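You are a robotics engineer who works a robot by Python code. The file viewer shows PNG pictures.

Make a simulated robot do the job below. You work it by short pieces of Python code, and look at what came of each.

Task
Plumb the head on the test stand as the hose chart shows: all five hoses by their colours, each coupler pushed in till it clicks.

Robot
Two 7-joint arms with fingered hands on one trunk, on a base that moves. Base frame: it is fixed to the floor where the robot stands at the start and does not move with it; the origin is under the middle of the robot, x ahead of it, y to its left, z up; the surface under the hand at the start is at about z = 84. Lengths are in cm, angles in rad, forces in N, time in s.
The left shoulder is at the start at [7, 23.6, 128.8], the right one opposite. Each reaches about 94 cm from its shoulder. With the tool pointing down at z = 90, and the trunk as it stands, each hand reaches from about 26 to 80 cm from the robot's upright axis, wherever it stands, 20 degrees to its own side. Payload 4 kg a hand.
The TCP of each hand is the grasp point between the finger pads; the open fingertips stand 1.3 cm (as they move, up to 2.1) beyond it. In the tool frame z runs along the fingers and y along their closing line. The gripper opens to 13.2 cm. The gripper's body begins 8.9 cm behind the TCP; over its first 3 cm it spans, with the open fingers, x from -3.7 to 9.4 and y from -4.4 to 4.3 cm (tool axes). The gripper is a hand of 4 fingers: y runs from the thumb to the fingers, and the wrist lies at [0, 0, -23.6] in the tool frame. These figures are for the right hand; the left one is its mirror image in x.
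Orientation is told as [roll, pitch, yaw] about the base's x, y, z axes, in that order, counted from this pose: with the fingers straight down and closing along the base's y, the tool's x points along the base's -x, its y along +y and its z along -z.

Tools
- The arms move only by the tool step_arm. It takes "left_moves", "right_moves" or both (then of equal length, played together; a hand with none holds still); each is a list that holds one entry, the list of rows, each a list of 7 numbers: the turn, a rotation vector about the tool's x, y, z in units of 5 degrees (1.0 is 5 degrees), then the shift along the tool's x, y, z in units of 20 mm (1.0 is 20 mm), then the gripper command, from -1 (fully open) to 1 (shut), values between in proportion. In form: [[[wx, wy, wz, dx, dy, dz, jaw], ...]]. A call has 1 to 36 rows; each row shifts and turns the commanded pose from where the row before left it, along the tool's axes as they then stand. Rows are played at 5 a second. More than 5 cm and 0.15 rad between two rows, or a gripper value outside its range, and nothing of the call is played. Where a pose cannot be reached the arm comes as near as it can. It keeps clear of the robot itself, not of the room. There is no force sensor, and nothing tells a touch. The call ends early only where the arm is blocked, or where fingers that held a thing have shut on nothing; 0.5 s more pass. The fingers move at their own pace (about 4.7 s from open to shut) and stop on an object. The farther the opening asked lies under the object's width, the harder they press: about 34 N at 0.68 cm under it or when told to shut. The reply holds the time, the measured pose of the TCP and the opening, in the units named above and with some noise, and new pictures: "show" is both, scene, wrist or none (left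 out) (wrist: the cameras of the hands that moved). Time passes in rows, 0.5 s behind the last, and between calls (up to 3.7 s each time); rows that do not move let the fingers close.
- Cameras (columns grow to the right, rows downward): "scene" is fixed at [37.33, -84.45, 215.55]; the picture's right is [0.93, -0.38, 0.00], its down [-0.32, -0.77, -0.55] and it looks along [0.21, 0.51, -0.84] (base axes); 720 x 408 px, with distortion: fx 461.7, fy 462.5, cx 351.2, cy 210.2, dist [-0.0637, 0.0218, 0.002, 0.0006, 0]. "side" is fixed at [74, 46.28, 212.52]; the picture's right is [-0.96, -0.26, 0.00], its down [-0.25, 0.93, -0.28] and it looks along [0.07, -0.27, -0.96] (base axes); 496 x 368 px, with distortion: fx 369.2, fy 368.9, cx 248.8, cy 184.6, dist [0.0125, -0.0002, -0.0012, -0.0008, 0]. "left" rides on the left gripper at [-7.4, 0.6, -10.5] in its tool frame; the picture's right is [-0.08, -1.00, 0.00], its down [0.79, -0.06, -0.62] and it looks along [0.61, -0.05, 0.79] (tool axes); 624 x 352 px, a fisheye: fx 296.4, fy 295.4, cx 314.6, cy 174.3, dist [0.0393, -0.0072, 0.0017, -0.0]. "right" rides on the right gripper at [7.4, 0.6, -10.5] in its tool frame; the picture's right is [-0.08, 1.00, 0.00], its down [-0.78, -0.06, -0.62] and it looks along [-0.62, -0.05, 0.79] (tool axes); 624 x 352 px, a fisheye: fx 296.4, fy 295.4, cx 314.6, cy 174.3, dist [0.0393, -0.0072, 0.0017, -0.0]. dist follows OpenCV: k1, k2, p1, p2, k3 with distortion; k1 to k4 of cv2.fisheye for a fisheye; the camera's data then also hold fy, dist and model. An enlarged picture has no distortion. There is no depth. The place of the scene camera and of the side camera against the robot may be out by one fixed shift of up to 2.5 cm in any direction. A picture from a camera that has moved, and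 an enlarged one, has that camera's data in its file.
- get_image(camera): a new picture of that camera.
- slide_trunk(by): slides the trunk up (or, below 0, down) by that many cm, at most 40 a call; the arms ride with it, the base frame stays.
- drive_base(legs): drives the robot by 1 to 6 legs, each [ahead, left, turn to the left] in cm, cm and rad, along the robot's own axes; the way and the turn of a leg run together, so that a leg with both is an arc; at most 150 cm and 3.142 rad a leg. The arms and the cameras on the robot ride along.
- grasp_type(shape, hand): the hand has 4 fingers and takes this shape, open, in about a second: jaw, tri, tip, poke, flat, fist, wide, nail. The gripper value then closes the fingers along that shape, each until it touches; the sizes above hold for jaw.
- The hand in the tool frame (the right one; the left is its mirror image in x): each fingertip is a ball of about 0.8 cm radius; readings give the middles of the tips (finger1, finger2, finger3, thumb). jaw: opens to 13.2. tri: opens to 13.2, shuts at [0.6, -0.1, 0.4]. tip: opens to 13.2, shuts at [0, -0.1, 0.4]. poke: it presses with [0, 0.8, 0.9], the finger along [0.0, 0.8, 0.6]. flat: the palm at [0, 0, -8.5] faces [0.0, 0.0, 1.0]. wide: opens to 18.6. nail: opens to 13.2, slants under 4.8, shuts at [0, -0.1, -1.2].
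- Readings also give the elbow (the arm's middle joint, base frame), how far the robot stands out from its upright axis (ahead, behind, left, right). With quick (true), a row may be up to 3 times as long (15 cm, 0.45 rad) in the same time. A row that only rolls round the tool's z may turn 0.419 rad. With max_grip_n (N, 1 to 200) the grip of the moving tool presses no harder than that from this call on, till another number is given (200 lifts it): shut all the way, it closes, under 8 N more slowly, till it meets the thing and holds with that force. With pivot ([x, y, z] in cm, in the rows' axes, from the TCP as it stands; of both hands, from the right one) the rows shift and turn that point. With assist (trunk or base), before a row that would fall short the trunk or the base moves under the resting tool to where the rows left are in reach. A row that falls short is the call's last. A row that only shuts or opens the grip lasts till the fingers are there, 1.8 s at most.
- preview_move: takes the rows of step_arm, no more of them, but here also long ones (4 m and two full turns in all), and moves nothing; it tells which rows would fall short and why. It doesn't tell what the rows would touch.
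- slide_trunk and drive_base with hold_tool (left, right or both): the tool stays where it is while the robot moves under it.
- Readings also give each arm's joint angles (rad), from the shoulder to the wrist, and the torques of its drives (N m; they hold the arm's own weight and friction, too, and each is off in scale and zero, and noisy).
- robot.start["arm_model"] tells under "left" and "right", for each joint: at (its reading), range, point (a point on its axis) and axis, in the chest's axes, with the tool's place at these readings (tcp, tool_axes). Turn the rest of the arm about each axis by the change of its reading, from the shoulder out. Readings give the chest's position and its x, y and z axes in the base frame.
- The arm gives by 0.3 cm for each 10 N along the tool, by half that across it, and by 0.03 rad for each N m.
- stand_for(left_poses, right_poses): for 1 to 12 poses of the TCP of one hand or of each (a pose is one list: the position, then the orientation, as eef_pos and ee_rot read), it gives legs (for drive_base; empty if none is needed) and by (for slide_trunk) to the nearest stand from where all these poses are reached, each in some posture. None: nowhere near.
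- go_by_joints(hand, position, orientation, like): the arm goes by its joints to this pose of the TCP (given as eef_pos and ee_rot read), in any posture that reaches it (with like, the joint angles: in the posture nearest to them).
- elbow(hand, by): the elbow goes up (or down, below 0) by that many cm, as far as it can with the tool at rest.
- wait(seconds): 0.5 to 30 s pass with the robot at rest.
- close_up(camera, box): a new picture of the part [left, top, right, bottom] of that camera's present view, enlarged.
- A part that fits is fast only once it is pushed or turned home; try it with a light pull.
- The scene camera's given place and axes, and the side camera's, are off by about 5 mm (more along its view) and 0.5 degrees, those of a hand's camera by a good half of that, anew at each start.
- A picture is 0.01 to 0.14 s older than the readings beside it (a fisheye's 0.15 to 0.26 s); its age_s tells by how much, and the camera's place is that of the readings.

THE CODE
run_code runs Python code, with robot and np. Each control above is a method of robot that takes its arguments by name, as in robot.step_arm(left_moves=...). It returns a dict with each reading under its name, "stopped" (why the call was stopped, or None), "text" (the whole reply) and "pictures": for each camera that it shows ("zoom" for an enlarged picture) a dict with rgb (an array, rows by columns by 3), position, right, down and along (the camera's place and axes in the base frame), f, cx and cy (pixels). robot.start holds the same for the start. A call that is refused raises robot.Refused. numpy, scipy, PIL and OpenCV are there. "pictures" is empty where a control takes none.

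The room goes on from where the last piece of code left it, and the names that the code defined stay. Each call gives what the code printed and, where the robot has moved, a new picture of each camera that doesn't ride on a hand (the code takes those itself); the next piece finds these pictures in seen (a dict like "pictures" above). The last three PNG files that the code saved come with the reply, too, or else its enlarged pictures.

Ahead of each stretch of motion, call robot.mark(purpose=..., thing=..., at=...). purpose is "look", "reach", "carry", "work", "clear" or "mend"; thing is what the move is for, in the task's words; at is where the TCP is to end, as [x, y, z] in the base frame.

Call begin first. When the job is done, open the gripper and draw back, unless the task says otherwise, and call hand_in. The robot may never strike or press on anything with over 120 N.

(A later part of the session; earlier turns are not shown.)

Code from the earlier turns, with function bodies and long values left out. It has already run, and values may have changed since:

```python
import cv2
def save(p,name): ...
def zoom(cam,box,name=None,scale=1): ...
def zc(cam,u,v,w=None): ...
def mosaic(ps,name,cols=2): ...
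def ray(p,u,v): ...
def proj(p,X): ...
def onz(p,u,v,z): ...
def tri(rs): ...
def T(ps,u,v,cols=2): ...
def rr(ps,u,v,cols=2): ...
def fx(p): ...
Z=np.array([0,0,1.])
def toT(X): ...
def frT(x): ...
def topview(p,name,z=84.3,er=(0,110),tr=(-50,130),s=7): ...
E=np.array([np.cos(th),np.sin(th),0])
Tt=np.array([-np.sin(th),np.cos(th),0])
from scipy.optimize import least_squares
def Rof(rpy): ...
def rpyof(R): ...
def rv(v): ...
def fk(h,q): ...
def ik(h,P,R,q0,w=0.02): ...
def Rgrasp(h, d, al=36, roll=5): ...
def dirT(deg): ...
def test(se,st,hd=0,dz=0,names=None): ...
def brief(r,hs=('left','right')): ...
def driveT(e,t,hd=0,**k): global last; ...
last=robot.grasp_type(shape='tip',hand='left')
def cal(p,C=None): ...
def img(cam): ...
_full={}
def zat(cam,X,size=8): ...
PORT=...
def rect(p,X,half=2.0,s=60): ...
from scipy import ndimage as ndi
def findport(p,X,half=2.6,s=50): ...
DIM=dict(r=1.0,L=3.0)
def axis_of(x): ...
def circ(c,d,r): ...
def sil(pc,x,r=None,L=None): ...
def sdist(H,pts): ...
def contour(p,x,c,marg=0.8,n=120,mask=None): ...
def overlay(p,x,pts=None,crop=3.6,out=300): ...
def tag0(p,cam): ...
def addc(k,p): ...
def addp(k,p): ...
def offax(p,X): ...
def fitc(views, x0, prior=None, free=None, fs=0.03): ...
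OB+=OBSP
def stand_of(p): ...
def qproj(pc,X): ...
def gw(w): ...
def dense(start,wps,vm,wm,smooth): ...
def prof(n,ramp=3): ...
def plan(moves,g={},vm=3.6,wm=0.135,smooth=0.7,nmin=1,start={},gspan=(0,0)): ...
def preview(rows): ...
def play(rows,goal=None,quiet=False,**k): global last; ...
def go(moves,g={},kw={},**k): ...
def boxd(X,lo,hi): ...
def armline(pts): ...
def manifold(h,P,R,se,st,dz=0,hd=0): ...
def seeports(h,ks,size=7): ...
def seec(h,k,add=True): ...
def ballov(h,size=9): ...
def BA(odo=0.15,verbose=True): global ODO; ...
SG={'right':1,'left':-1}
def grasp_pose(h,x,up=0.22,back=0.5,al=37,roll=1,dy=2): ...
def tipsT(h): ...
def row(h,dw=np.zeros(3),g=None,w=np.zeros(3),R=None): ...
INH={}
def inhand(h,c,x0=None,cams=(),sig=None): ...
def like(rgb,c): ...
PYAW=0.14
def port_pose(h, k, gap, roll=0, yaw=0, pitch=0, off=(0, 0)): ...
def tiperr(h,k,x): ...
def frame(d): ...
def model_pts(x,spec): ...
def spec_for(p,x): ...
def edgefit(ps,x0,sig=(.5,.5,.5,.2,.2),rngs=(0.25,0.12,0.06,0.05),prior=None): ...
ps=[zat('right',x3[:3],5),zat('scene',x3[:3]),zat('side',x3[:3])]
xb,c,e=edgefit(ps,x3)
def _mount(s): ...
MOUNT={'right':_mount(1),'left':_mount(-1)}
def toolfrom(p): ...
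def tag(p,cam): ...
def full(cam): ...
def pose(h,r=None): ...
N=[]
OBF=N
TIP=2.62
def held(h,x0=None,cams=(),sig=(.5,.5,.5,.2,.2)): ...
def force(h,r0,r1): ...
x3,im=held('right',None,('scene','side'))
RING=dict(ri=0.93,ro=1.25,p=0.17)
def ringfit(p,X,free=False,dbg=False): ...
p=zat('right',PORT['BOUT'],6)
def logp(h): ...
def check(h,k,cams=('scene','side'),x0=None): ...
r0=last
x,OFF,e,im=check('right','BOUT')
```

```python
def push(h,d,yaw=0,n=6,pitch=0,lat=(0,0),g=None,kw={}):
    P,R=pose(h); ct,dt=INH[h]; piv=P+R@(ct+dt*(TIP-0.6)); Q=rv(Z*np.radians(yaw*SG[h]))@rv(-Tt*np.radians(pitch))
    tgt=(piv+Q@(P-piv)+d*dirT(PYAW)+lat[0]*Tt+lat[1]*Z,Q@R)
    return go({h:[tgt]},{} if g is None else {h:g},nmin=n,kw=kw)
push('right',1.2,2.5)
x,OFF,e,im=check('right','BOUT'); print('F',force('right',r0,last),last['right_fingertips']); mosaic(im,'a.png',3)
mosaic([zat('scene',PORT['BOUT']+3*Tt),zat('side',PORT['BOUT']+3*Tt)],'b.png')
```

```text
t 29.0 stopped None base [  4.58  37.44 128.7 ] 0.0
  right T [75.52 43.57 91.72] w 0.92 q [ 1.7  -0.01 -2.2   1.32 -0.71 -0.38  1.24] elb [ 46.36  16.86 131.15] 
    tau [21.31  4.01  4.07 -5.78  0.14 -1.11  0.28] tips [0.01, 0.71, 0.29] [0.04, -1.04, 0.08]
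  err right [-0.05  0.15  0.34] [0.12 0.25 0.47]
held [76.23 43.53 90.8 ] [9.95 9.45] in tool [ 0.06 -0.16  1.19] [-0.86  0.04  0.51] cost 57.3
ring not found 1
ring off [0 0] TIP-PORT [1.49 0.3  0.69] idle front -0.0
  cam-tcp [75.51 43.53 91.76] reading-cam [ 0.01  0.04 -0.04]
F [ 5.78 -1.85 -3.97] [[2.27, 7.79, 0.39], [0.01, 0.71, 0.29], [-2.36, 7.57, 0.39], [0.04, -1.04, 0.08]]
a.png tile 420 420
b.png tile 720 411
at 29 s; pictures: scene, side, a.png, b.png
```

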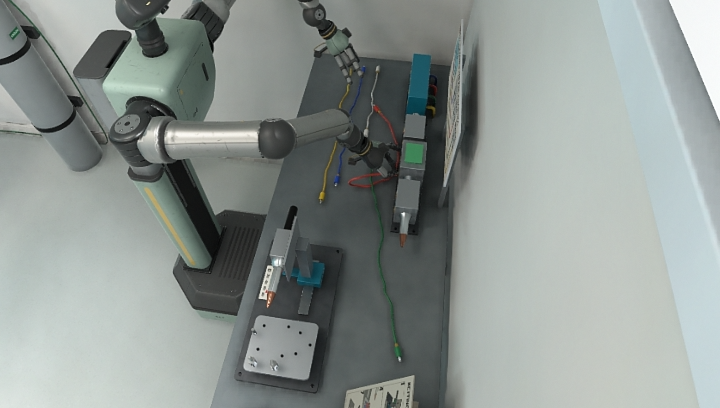

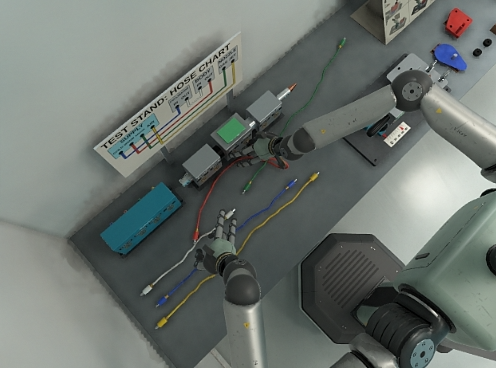

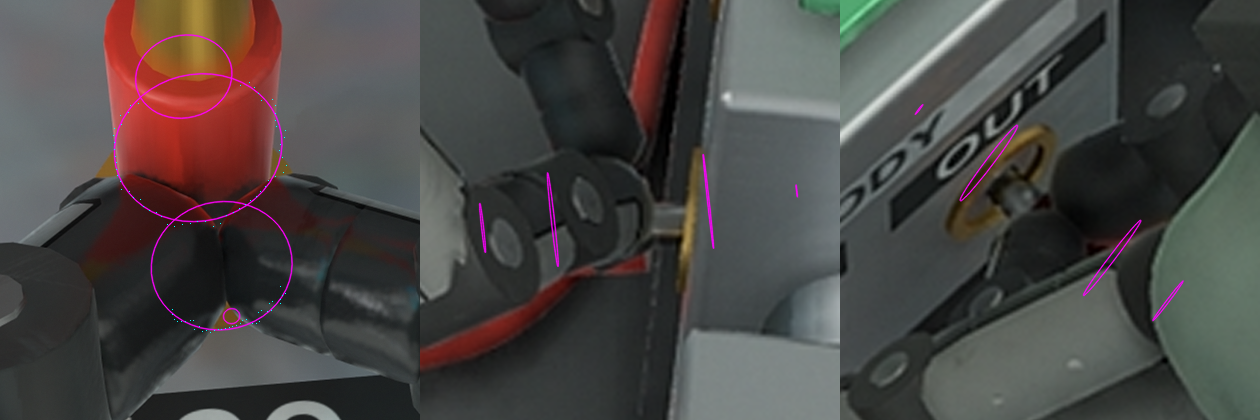

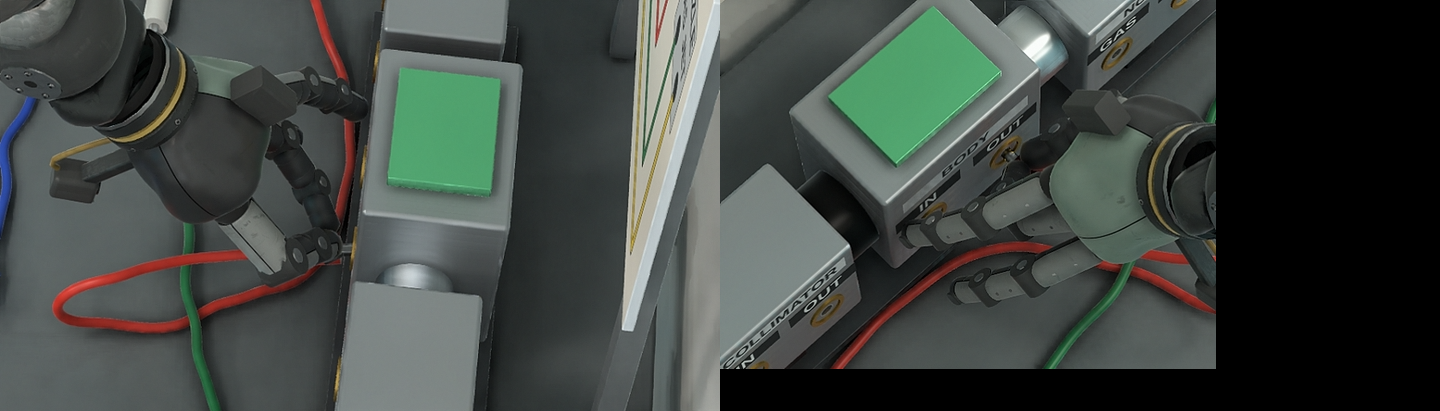

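```python
a=np.radians(22); x0=np.r_[PORT['BOUT']+0.4*E-TIP*(np.cos(a)*E+np.sin(a)*Z),0,a]
ps=[zat('right',x0[:3],8),zat('scene',x0[:3]),zat('side',x0[:3]),zat('left',x0[:3],10)]
mosaic([ps[0]['rgb'],overlay(ps[0],x0,out=620),ps[3]['rgb'],overlay(ps[1],x0,out=620)],'a.png')
save(img('right'),'b.png')
```

```text
a.png tile 624 624
at 29 s; pictures: a.png, b.png
```

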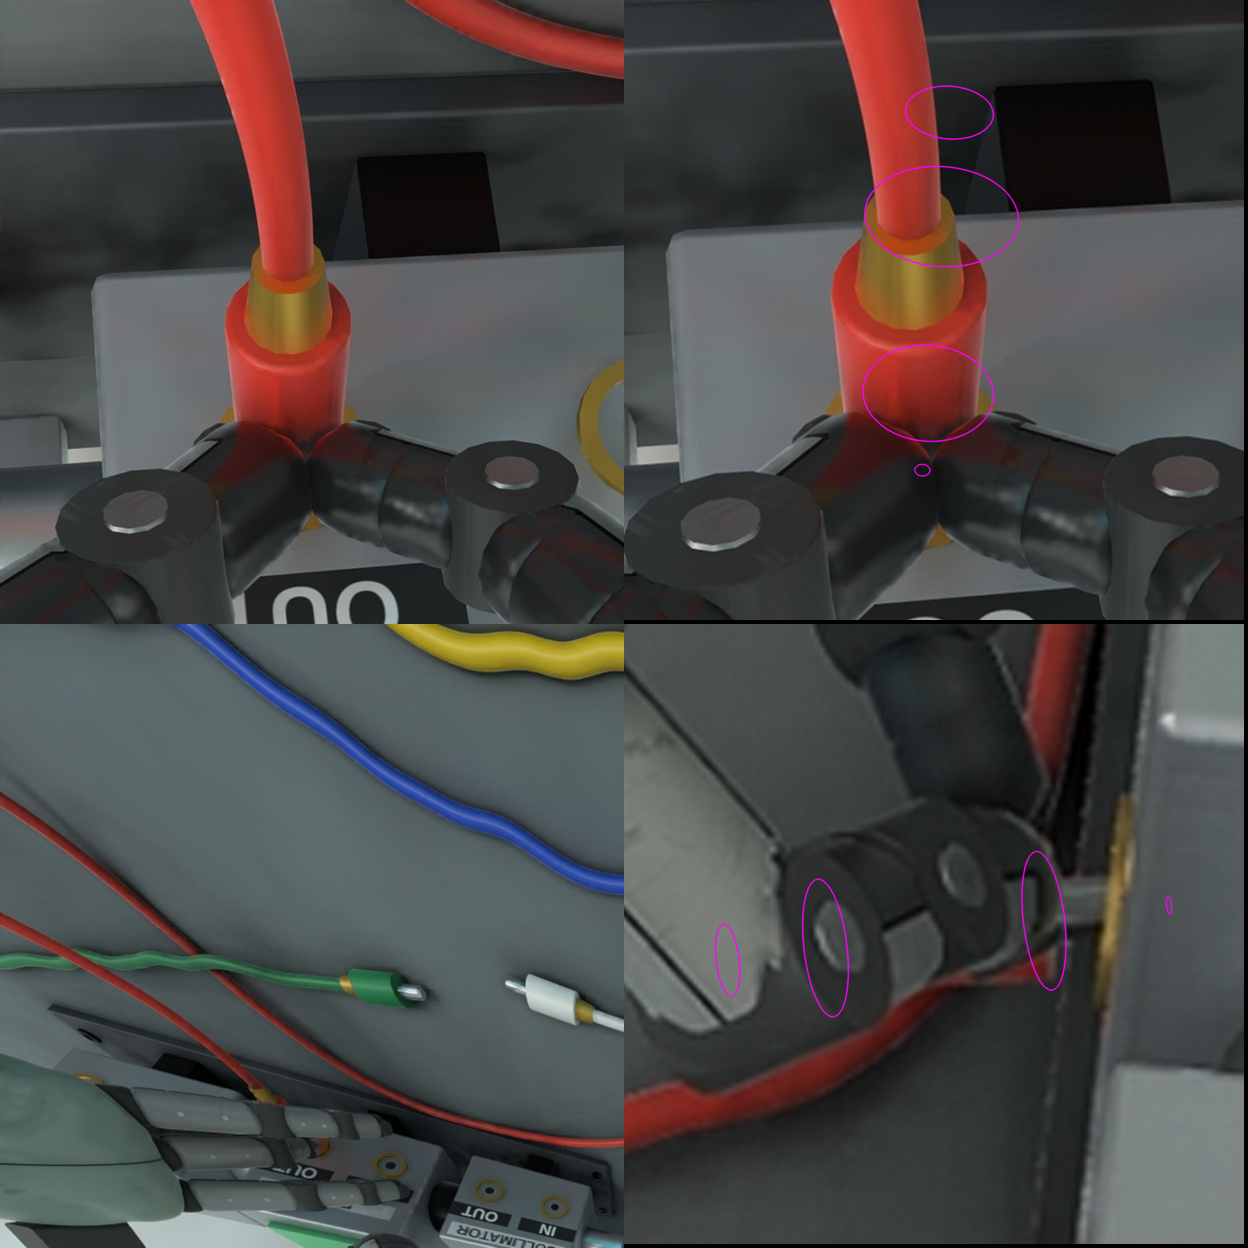

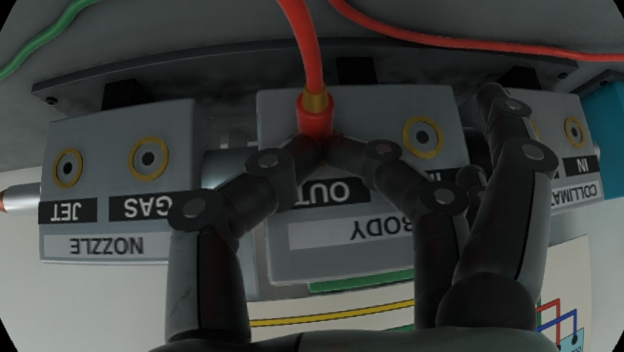

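```python
robot.mark(purpose='mend',thing='red hose coupler',at=(PORT['BOUT']-4.5*E-0.4*Z).tolist())
play({'right':[row('right',0.05*Z,g=gw(2.8)),row('right',0.05*Z-0.05*E,g=gw(2.8)),row('right',-0.1*E,g=gw(2.8)),row('right',-0.2*E,g=gw(2.8)),row('right',-0.3*E,g=gw(2.8))]})
print(last['right_fingertips'])
a=np.radians(10); x0=np.r_[PORT['BOUT']+0.45*E-TIP*(np.cos(a)*E+np.sin(a)*Z),0.05,a]
x,OFF,e,im=check('right','BOUT',x0=x0); mosaic(im,'a.png',3); mosaic([img('right'),zat('right',x0[:3],9)],'b.png')
```

```text
t 31.1 stopped None base [  4.58  37.44 128.87] 0.0
  right T [75.12 43.45 91.39] w 2.85 q [ 1.7   0.   -2.19  1.35 -0.72 -0.4   1.25] elb [ 46.6   16.83 131.2 ] 
    tau [23.51  1.75  6.84 -3.71  0.63 -0.55  0.27] tips [0.09, 2.22, 0.49] [0.06, -2.56, 0.38]
[[2.36, 10.16, -1.06], [0.09, 2.22, 0.49], [-2.28, 10.29, -1.34], [0.06, -2.56, 0.38]]
held [74.76 43.51 90.47] [ 3.5  13.51] in tool [0.95 0.05 0.63] [-0.89 -0.07  0.44] cost 41.3
ring off [0.08 0.01] TIP-PORT [ 0.01 -0.1   0.53] idle front -1.95
  cam-tcp [75.09 43.44 91.56] reading-cam [ 0.03  0.   -0.17]
a.png tile 420 420
b.png tile 624 624
at 31 s; pictures: scene, side, a.png, b.png
```

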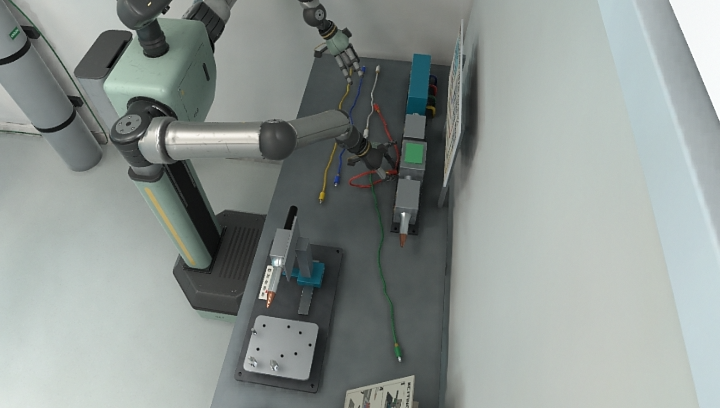

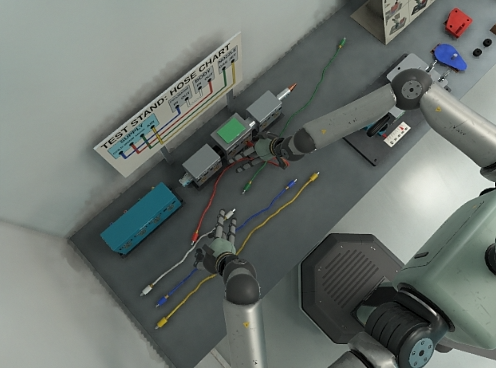

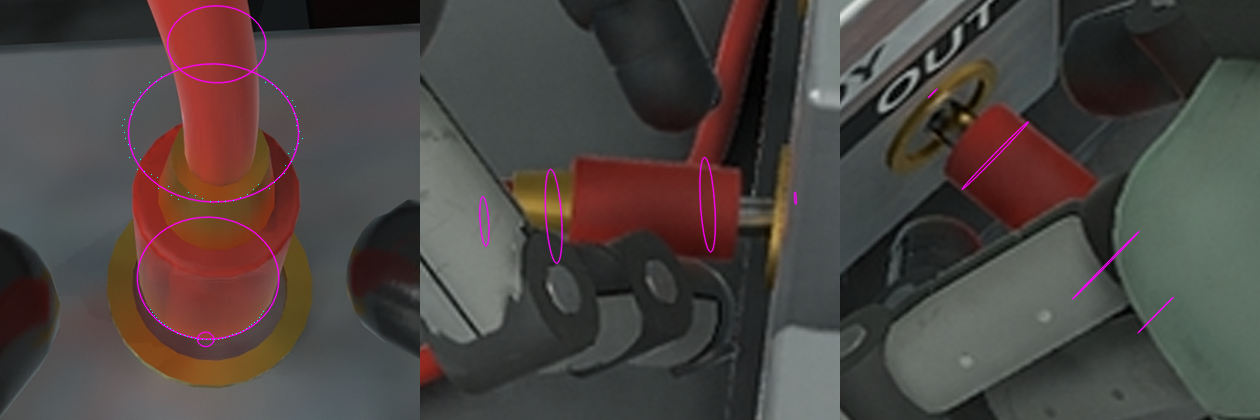

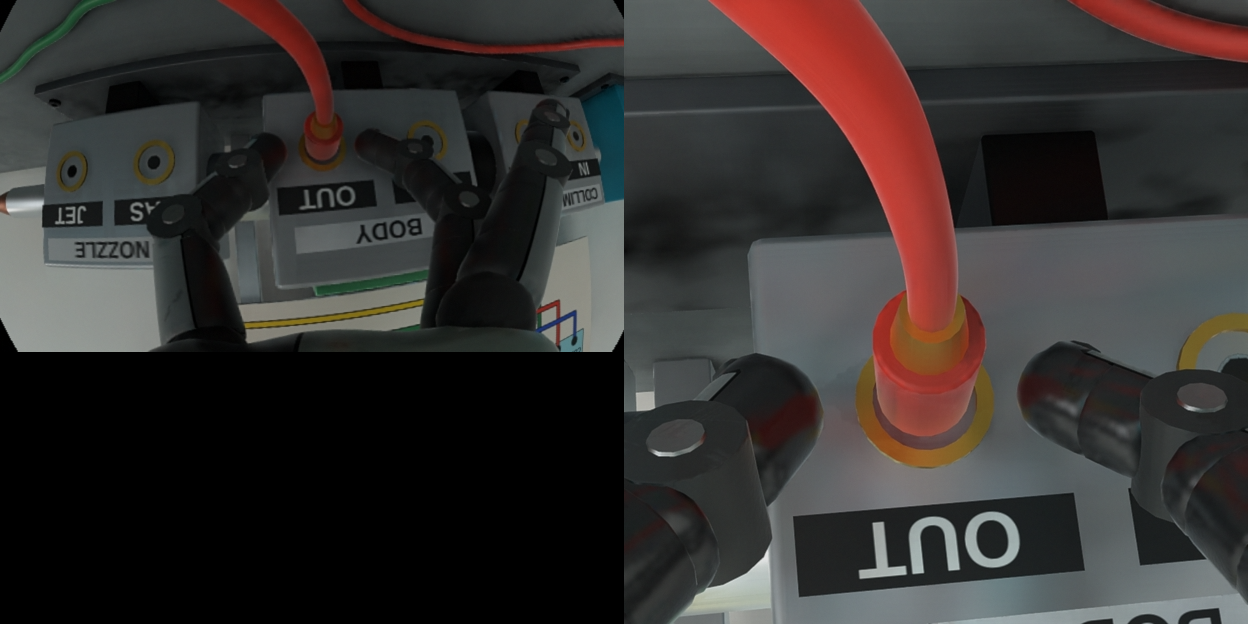

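```python
a=np.radians(3); x0=np.r_[PORT['BOUT']+0.5*E-TIP*(np.cos(a)*E+np.sin(a)*Z),0.0,a]
x,OFF,e,im=check('right','BOUT',x0=x0)
def cone_pose(h,x,up=0.0,back=2.2,al=30,roll=0,dy=0):
    d=axis_of(x); R=Rgrasp(h,rv(Z*np.radians(dy*SG[h]))@d,al,roll); return x[:3]-back*d+up*Z-R@np.array([0,-0.05,0.4]),R
if abs(e[1])<0.2 and abs(e[2])<0.2:
    go({'right':[cone_pose('right',x,up=-0.05,al=30,roll=0)]},vm=1.0,wm=0.05)
    x,OFF,e,im2=check('right','BOUT',x0=x); print(tipsT('right')); im+=im2
    save({'rgb':ballov('right',7)},'b.png')
mosaic(im,'a.png',3)
```

```text
held [76.06 43.68 90.28] [3.81 5.99] in tool [0.07 0.03 1.62] [-0.83 -0.07  0.56] cost 41.2
ring off [0.08 0.01] TIP-PORT [ 1.37  0.1  -0.  ] idle front -1.95
  cam-tcp [75.09 43.44 91.56] reading-cam [ 0.03  0.   -0.17]
t 32.4 stopped None base [  4.58  37.44 128.87] 0.0
  right T [73.7  43.6  90.11] w 2.87 q [ 1.67 -0.07 -2.16  1.28 -0.86 -0.36  1.32] elb [ 46.51  19.05 130.41] 
    tau [22.24  1.23  5.57 -2.91  0.51 -0.61  0.25] tips [0.09, 2.22, 0.49] [-0.01, -2.45, 0.29]
  err right [ 0.05 -0.19 -0.19] [ 0.24 -0.09 -0.04]
held [75.66 43.48 90.45] [5.13 4.8 ] in tool [-1.79 -0.04  0.91] [-0.85  0.02  0.52] cost 60.6
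ring off [-0.22 -0.1 ] TIP-PORT [0.97 0.25 0.23] idle front -2.43
  cam-tcp [73.68 43.38 90.13] reading-cam [ 0.02  0.21 -0.02]
[[70.49 53.36 89.64]
 [73.75 45.62 89.69]
 [74.06 53.71 92.6 ]
 [74.02 40.95 89.89]]
a.png tile 420 420
at 32 s; pictures: scene, side, b.png, a.png
```

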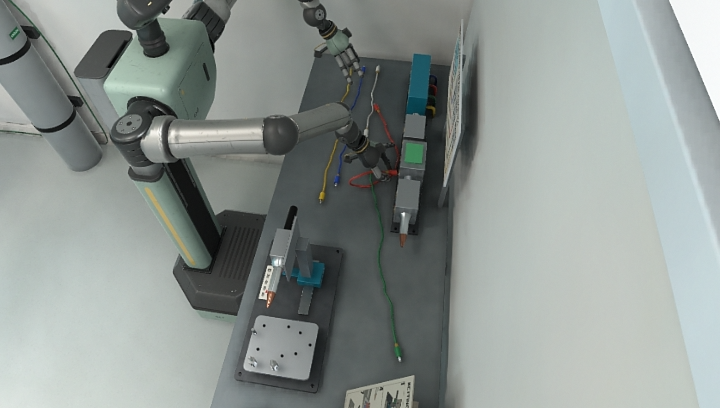

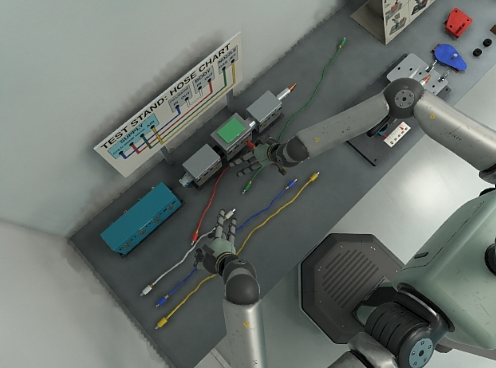

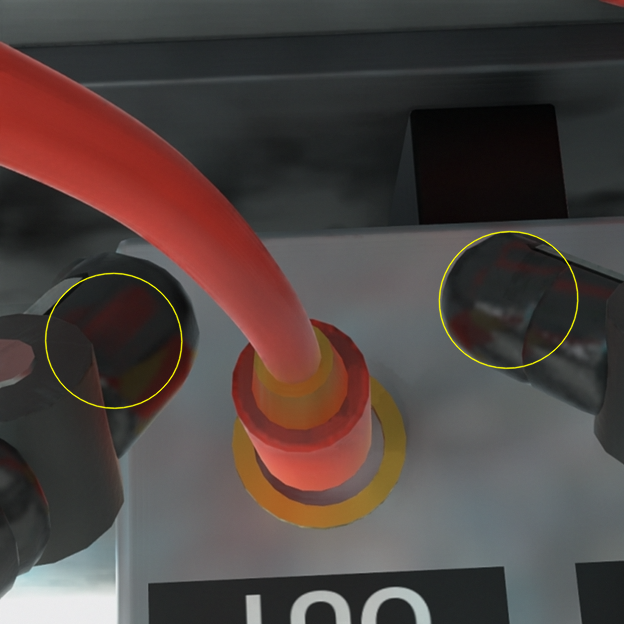

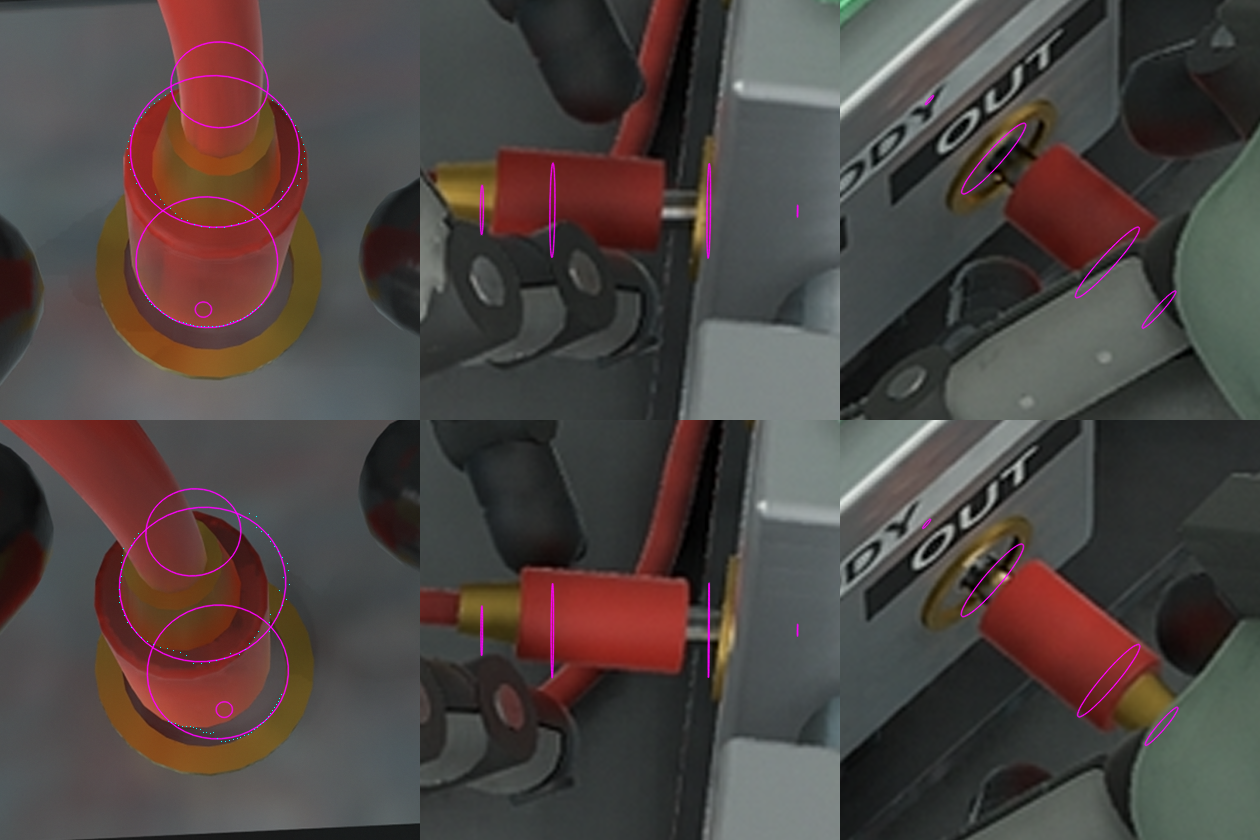

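```python
def coarse(p,x0,span=0.7,dsig=0.3,asig=8):
    pc=cal(p); f=p['rgb'].astype(np.float32); ch=np.stack([f[...,0]-f[...,1],f[...,2]-f[...,1],f.mean(2)*0.8],2)
    gx=ndi.gaussian_filter(ch,(2,2,0),order=(0,1,0)); gy=ndi.gaussian_filter(ch,(2,2,0),order=(1,0,0))
    v=x0[:3]-pc['position']; v/=np.linalg.norm(v); a1,a2=frame(v); g=np.arange(-span,span+.01,0.02); U,V=np.meshgrid(g,g,indexing='ij'); L=DIM['L']; d=axis_of(x0); best=(-1e9,)
    for dd in np.arange(-2*dsig,2*dsig+.01,0.2):
        x=x0.copy(); x[:3]+=dd*v; sp=spec_for(p,x); Sc=[]
        for sel in (sp[:,0]<0,sp[:,0]>0):
            s=sp[sel]; X=model_pts(x,s); q=proj(pc,X); s2=s.copy(); s2[:,2]+=0.01; t=proj(pc,model_pts(x,s2))-q; t/=np.linalg.norm(t,axis=1)[:,None]
            j1=(proj(pc,X+0.1*a1)-q)/0.1; j2=(proj(pc,X+0.1*a2)-q)/0.1
            G=(q[None]+U.reshape(-1,1,1)*j1+V.reshape(-1,1,1)*j2).astype(np.float32)
            ax=cv2.remap(gx,G[...,0],G[...,1],cv2.INTER_LINEAR); ay=cv2.remap(gy,G[...,0],G[...,1],cv2.INTER_LINEAR)
            gn=np.linalg.norm(ax*t[None,:,1:2]-ay*t[None,:,0:1],axis=2); gt=np.linalg.norm(ax*t[None,:,0:1]+ay*t[None,:,1:2],axis=2)
            Sc.append(np.sqrt(np.maximum(gn-2*gt,0)).mean(1))
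        for i in np.argsort(-Sc[0])[:8]:
            ang2=np.degrees(np.hypot(U.ravel()-U.ravel()[i],V.ravel()-V.ravel()[i])/L); sf=0.5*Sc[1]-0.1*(ang2/asig)**2; j=sf.argmax(); sc=Sc[0][i]+sf[j]-0.02*(dd/dsig)**2
            if sc>best[0]: best=(sc,x[:3]-d*L/2+U.ravel()[i]*a1+V.ravel()[i]*a2,x[:3]+d*L/2+U.ravel()[j]*a1+V.ravel()[j]*a2)
    _,A_,B_=best; vb=B_-pc['position']; vb/=np.linalg.norm(vb); w=B_-A_; b=w@vb; B_=B_+vb*(-b+np.sqrt(max(b*b-w@w+L*L,0)))
    d=(B_-A_)/np.linalg.norm(B_-A_); return np.r_[(A_+B_)/2,np.arctan2(d@Tt,d@E),np.arcsin(d[2])]
def held(h,x0=None,cams=(),span=0.7,dsig=0.3):
    P,R=pose(h)
    if x0 is None:
        ct,dt=INH[h]; d=R@dt; x0=np.r_[P+R@ct,np.arctan2(d@Tt,d@E),np.arcsin(d[2])]
    ps=[zat(h,x0[:3],5.5)]; x1=coarse(ps[0],x0,span,dsig); x,c,e=edgefit(ps,x1,(.3,.3,.3,.2,.2),rngs=(0.07,0.05,0.04))
    INH[h]=(R.T@(x[:3]-P),R.T@axis_of(x))
    print('held',toT(x[:3]),np.degrees(x[3:]),'in tool',INH[h][0],INH[h][1],'cost',round(c,1))
    return x,[overlay(ps[0],x,e[0],crop=2.2,out=420)]+[overlay(zat(cm,x[:3]),x,out=420) for cm in cams]
def inport(k,depth=0.5,yaw=0,pitch=0):
    x=np.r_[0,0,0,np.radians(yaw),np.radians(pitch)]; x[:3]=PORT[k]+depth*E-TIP*axis_of(x); return x
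x,OFF,e,im=check('right','BOUT',x0=inport('BOUT'))
mosaic(im,'a.png',3); mosaic([img('right'),zat('scene',frT([66,44,90]),35)],'b.png')
```

```text
held [75.16 43.24 90.54] [ 4.85 -1.95] in tool [-1.43 -0.24  0.53] [-0.79  0.02  0.62] cost 4.3
ring off [-0.22 -0.1 ] TIP-PORT [0.47 0.   0.01] idle front -2.43
  cam-tcp [73.68 43.38 90.13] reading-cam [ 0.02  0.21 -0.02]
a.png tile 420 420
b.png tile 720 411
at 32 s; pictures: a.png, b.png
```

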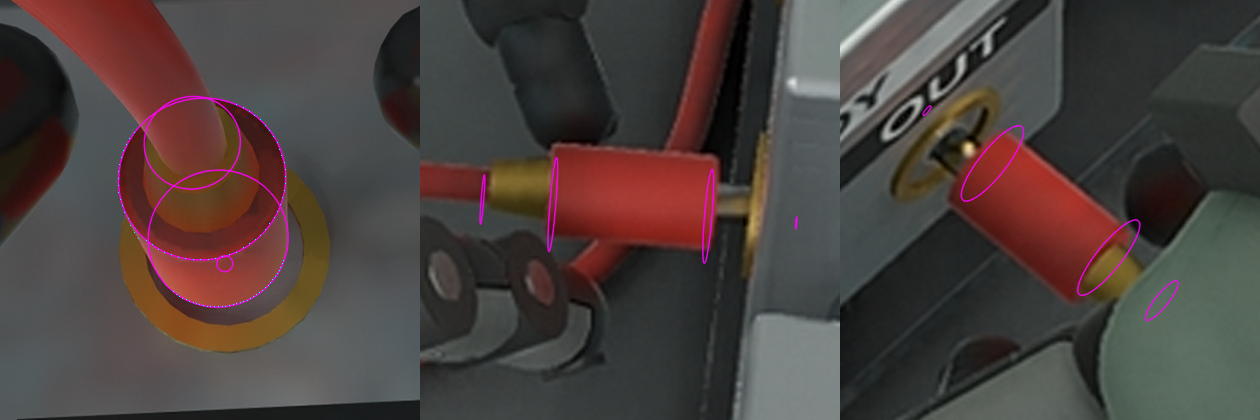

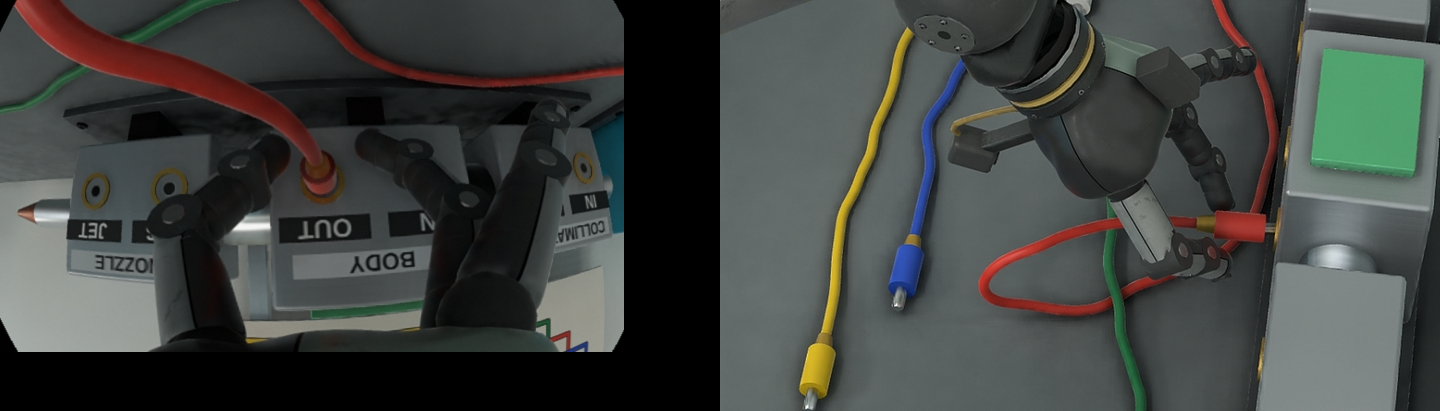

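```python
go({'right':[cone_pose('right',x,up=-0.03,al=35,roll=0,dy=-2)]},{'right':gw(2.2)},vm=0.6,wm=0.05)
x,OFF,e,im=check('right','BOUT',x0=x)
def reltips(h,x):
    P,R=pose(h); d=axis_of(x); l,u=frame(d); t=(P+np.array(last[h+'_fingertips'])@R.T-x[:3])@np.stack([d,l,u],1); print('tips rel (along,left,up) finger',t[1],'thumb',t[3]); return t
reltips('right',x)
mosaic(im,'a.png',3); save({'rgb':ballov('right',7)},'b.png')
```

```text
t 33.7 stopped None base [  4.58  37.44 128.48] 0.0
  right T [72.78 43.09 90.98] w 2.11 q [ 1.7  -0.07 -2.15  1.29 -0.91 -0.29  1.35] elb [ 46.14  19.16 131.31] 
    tau [22.89  1.39  5.94 -3.24  0.46 -0.6   0.16] tips [0.02, 1.88, 0.68] [0.0, -2.05, 0.29]
  err right [0.   0.04 0.09] [-0.3  -0.24 -0.06]
held [75.12 43.22 90.72] [ 5.3  -2.91] in tool [-1.82 -0.03  1.54] [-0.81  0.04  0.59] cost 4.4
ring off [-0.23  0.01] TIP-PORT [0.43 0.01 0.03] idle front -2.94
  cam-tcp [72.75 43.13 91.01] reading-cam [ 0.03 -0.04 -0.03]
tips rel (along,left,up) finger [-1.91  1.99 -0.39] thumb [-2.3  -1.92 -0.05]
a.png tile 420 420
at 34 s; pictures: scene, side, a.png, b.png
```

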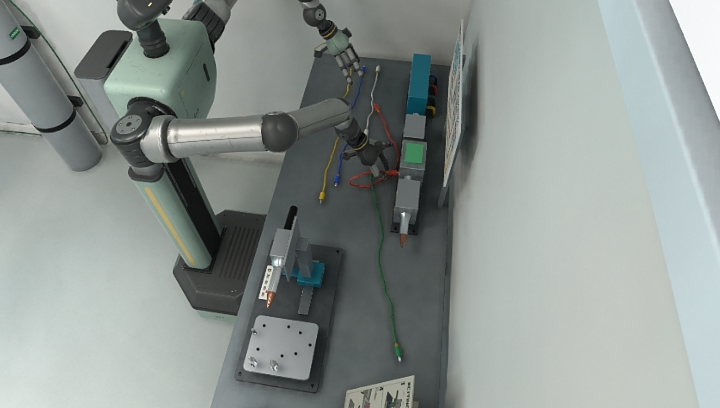

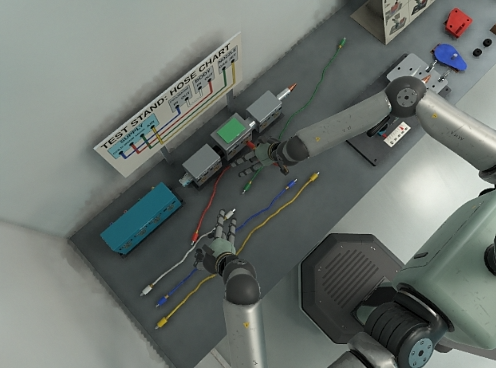

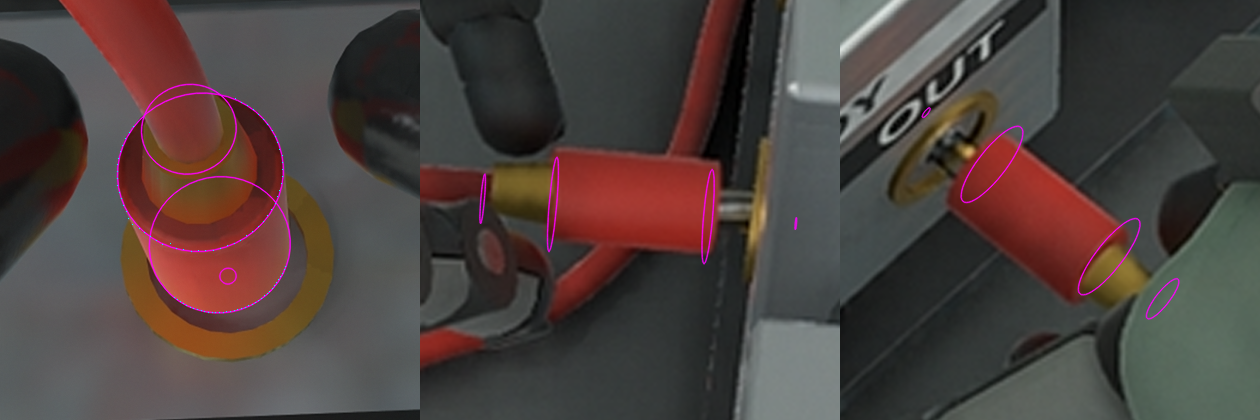

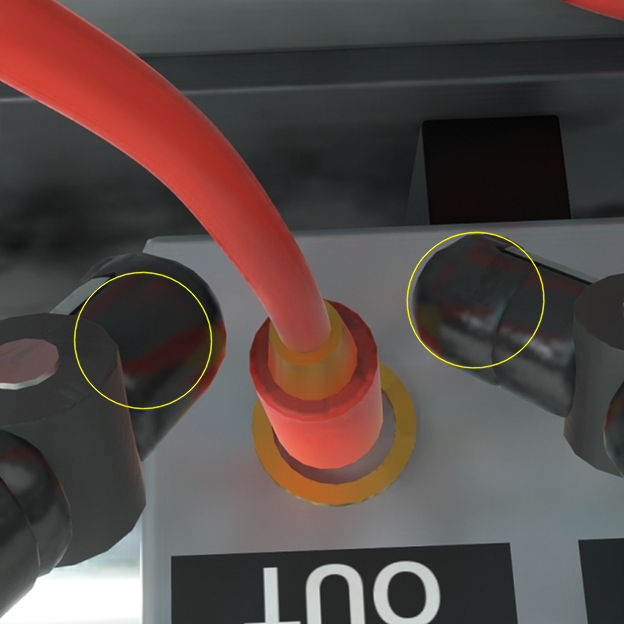

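```python
play({'right':[row('right',g=1),row('right',g=1)]})
x,OFF,e,im=check('right','BOUT',x0=x); reltips('right',x); print(last['right_fingertips']); r0=last
mosaic(im,'a.png',3)
```

```text
t 35.8 stopped None base [  4.58  37.44 128.48] 0.0
  right T [72.75 43.12 90.97] w 0.38 q [ 1.7  -0.07 -2.15  1.29 -0.91 -0.29  1.35] elb [ 46.14  19.16 131.31] 
    tau [22.53  2.17  5.66 -4.65  0.35 -0.68  0.23] tips [0.06, 0.88, 0.59] [-0.01, -1.18, 0.2]
held [76.44 43.44 90.69] [  2.96 -15.23] in tool [-2.95  0.1   2.31] [-0.66  0.    0.75] cost 34.4
ring off [-0.15  0.04] TIP-PORT [ 1.67  0.04 -0.58] idle front -2.23
  cam-tcp [72.72 43.15 91.01] reading-cam [ 0.03 -0.03 -0.04]
tips rel (along,left,up) finger [-3.28  0.79 -1.11] thumb [-3.53 -1.27 -0.79]
[[2.31, 8.1, 0.18], [0.06, 0.88, 0.59], [-2.33, 8.6, 0.04], [-0.01, -1.18, 0.2]]
a.png tile 420 420
at 36 s; pictures: scene, side, a.png
```

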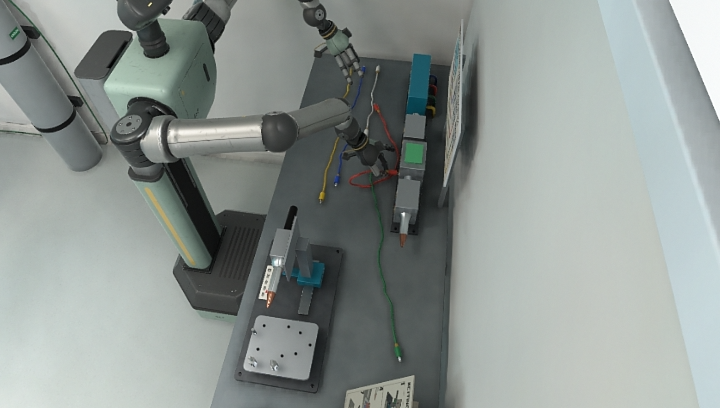

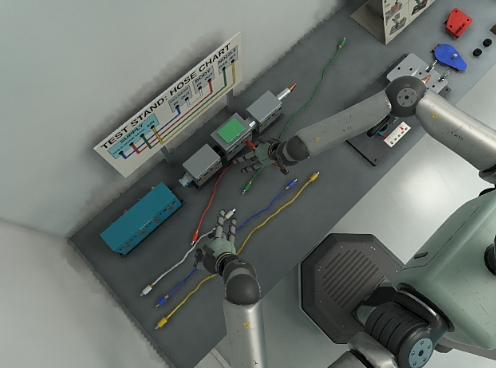

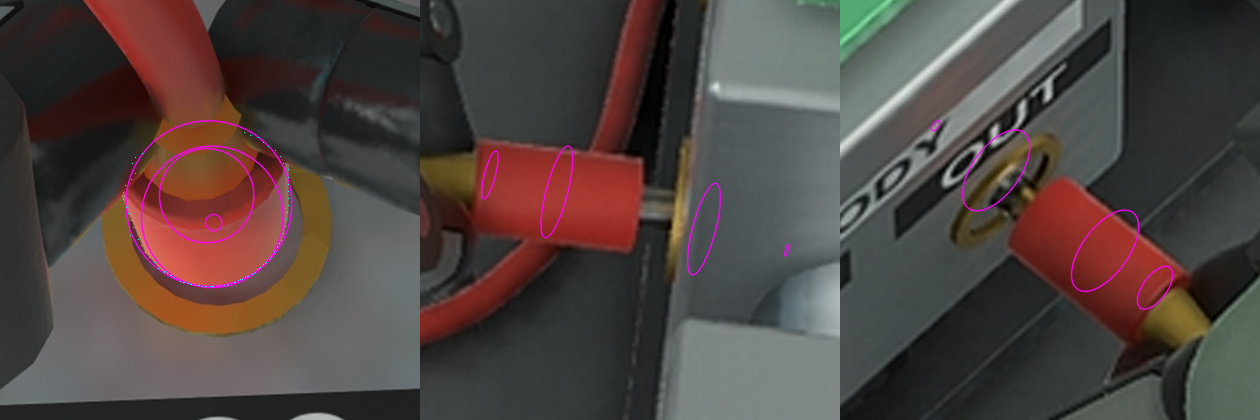

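```python
def depthview(k,c,cam='scene',s=60):
    p=zat(cam,PORT[k]-2*E); pc=cal(p); v=PORT[k]-pc['position']; w=np.cross(E,v); w/=np.linalg.norm(w)
    if w@Tt<0: w=-w
    ee,ww=np.meshgrid(np.arange(-6,1,1/s),np.arange(2.5,-2.5,-1/s)); Q=PORT[k]+ee[...,None]*E+ww[...,None]*w
    q=proj(pc,Q.reshape(-1,3)).reshape(*ee.shape,2).astype(np.float32); im=cv2.remap(p['rgb'],q[...,0],q[...,1],cv2.INTER_CUBIC)
    m=like(im,c)[np.abs(ww[:,0])<0.9].mean(0); ok=np.where((m>0.5)&(ee[0]<0.4))[0]
    if len(ok): print(cam,'sleeve front at',round(ee[0,ok[-1]],2))
    for e_ in np.arange(-5,0.1,0.5): xx=int((e_+6)*s); cv2.line(im,(xx,0),(xx,25 if e_%1==0 else 12),(255,255,0))
    return im
INH['right']=(np.array([-1.82,-0.03,1.54]),np.array([-0.81,0.0,0.586]))
robot.mark(purpose='work',thing='red hose coupler into BODY OUT',at=(pose('right')[0]+0.9*E).tolist())
d0=depthview('BOUT','r')
push('right',0.9,-1,lat=(0.3,-0.15))
print('F',force('right',r0,last)); d1=depthview('BOUT','r')
mosaic([d0,d1,zat('right',PORT['BOUT']-3*E,7)],'a.png',3)
```

```text
scene sleeve front at -0.72
t 37.5 stopped None base [  4.57  37.43 128.52] 0.0
  right T [73.   43.68 90.44] w 0.02 q [ 1.68 -0.1  -2.15  1.23 -0.92 -0.27  1.35] elb [ 45.97  20.3  130.54] 
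    tau [28.32  2.9   6.02 -7.7   1.   -2.63  0.33] tips [-0.02, 0.32, 0.56] [-0.01, -1.18, 0.2]
  err right [-0.52  0.17 -0.11] [-0.11  0.51 -0.  ]
F [5.9  0.72 5.46]
scene sleeve front at -0.58
a.png tile 624 624
at 38 s; pictures: scene, side, a.png
```

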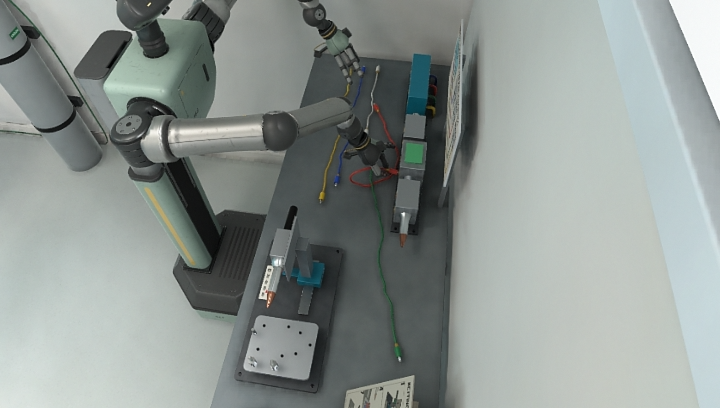

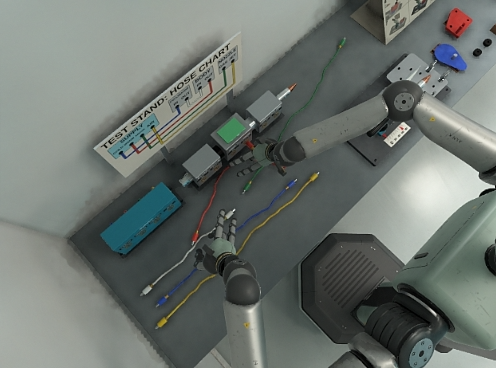

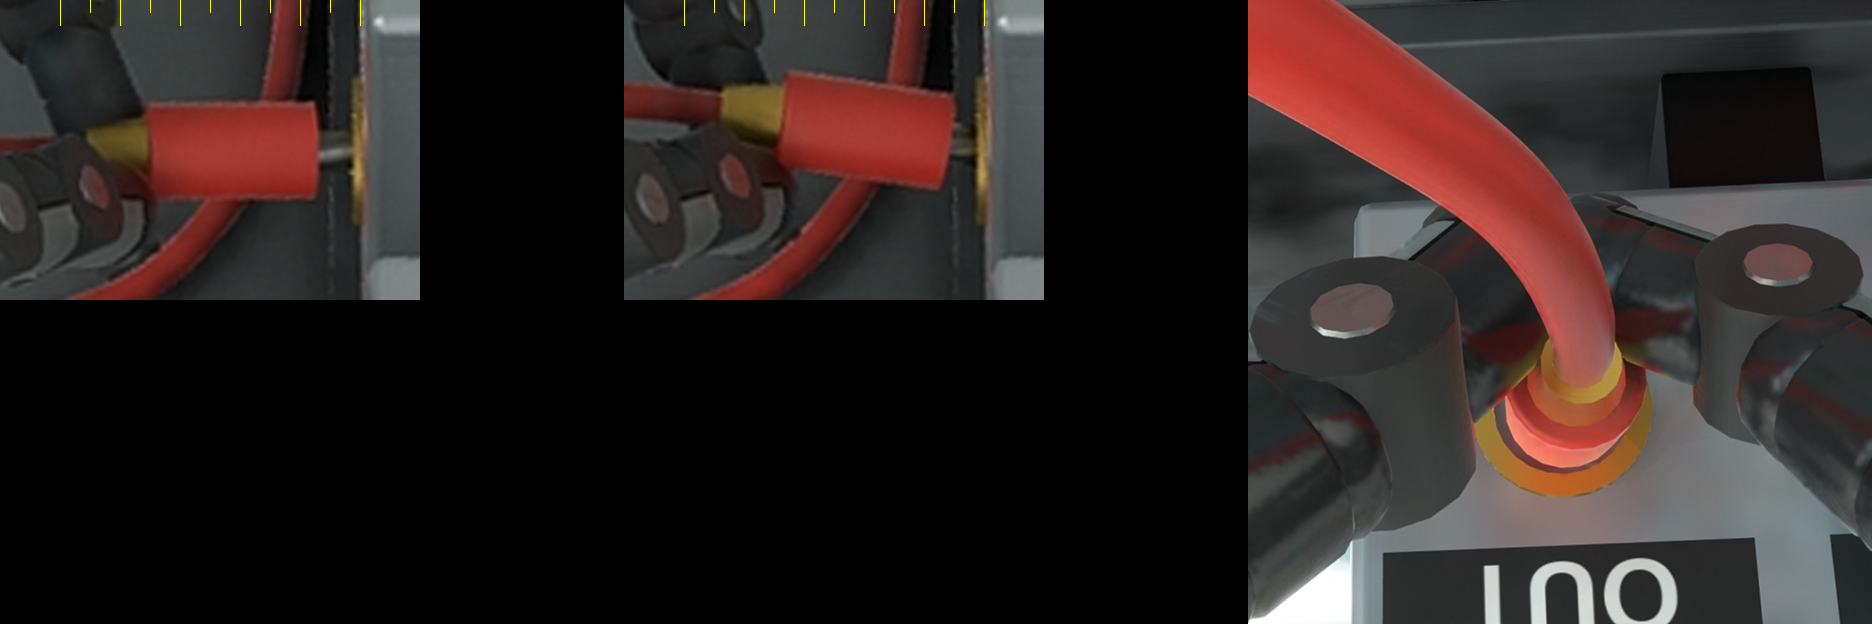

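```python
p=zat('right',PORT['BOUT']-3*E,7); pc=cal(p)
def one(pc,u,v,k,de):
    o,d=ray(pc,u,v); return toT(o+d*((PORT[k]+de*E-o)@E)/(d@E)-PORT[k])
print(one(pc,1563-1248,412,'BOUT',-0.15),one(pc,1581-1248,364,'BOUT',-4.4),ringfit(p,PORT['BOUT'],dbg=True))
im=cv2.resize(p['rgb'][280:520,200:440],None,fx=3,fy=3,interpolation=cv2.INTER_CUBIC)
mosaic([im,depthview('BOUT','r','side',100)],'a.png'); print(tipsT('right'))
```

```text
ring [0.029, 0.225, 0.946, 1.233] 53
[-0.15  0.05  0.31] [-4.4   0.21  1.09] [0.02 0.03 0.22]
side sleeve front at -0.31
a.png tile 720 720
[[70.42 53.42 90.24]
 [73.41 44.03 90.29]
 [74.22 53.62 92.71]
 [73.25 42.53 90.59]]
at 38 s; pictures: a.png
```

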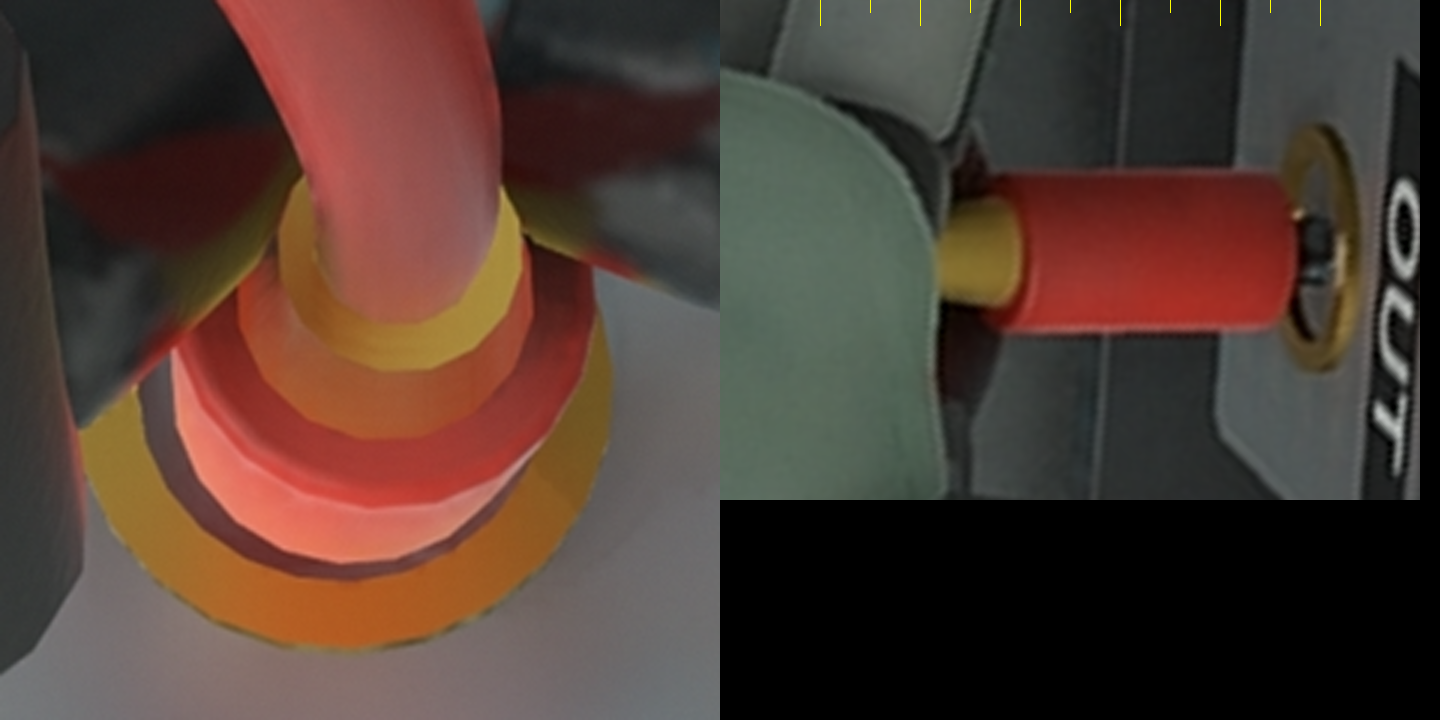

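```python
push('right',0.25,0,lat=(-0.1,-0.72),n=6)
print('F',force('right',r0,last)); d1=depthview('BOUT','r'); logp('right')
mosaic([d1,depthview('BOUT','r','side'),zat('right',PORT['BOUT']-3*E,7)],'a.png',3)
```

```text
t 39.2 stopped None base [  4.59  37.44 128.54] 0.0
  right T [73.55 43.45 89.9 ] w 0.02 q [ 1.67 -0.1  -2.15  1.21 -0.91 -0.27  1.33] elb [ 46.33  20.46 130.24] 
    tau [25.35  1.92  6.56 -5.48  0.91 -1.51  0.29] tips [-0.02, 0.32, 0.56] [-0.01, -0.59, 0.11]
  err right [ 0.25 -0.16  0.02] [ 0.12 -0.13 -0.19]
F [1.74 1.16 3.42]
scene sleeve front at -0.6
  cam-tcp [73.6  43.44 90.05] reading-cam [-0.05  0.   -0.15]
side sleeve front at -0.32
a.png tile 624 624
at 39 s; pictures: scene, side, a.png
```

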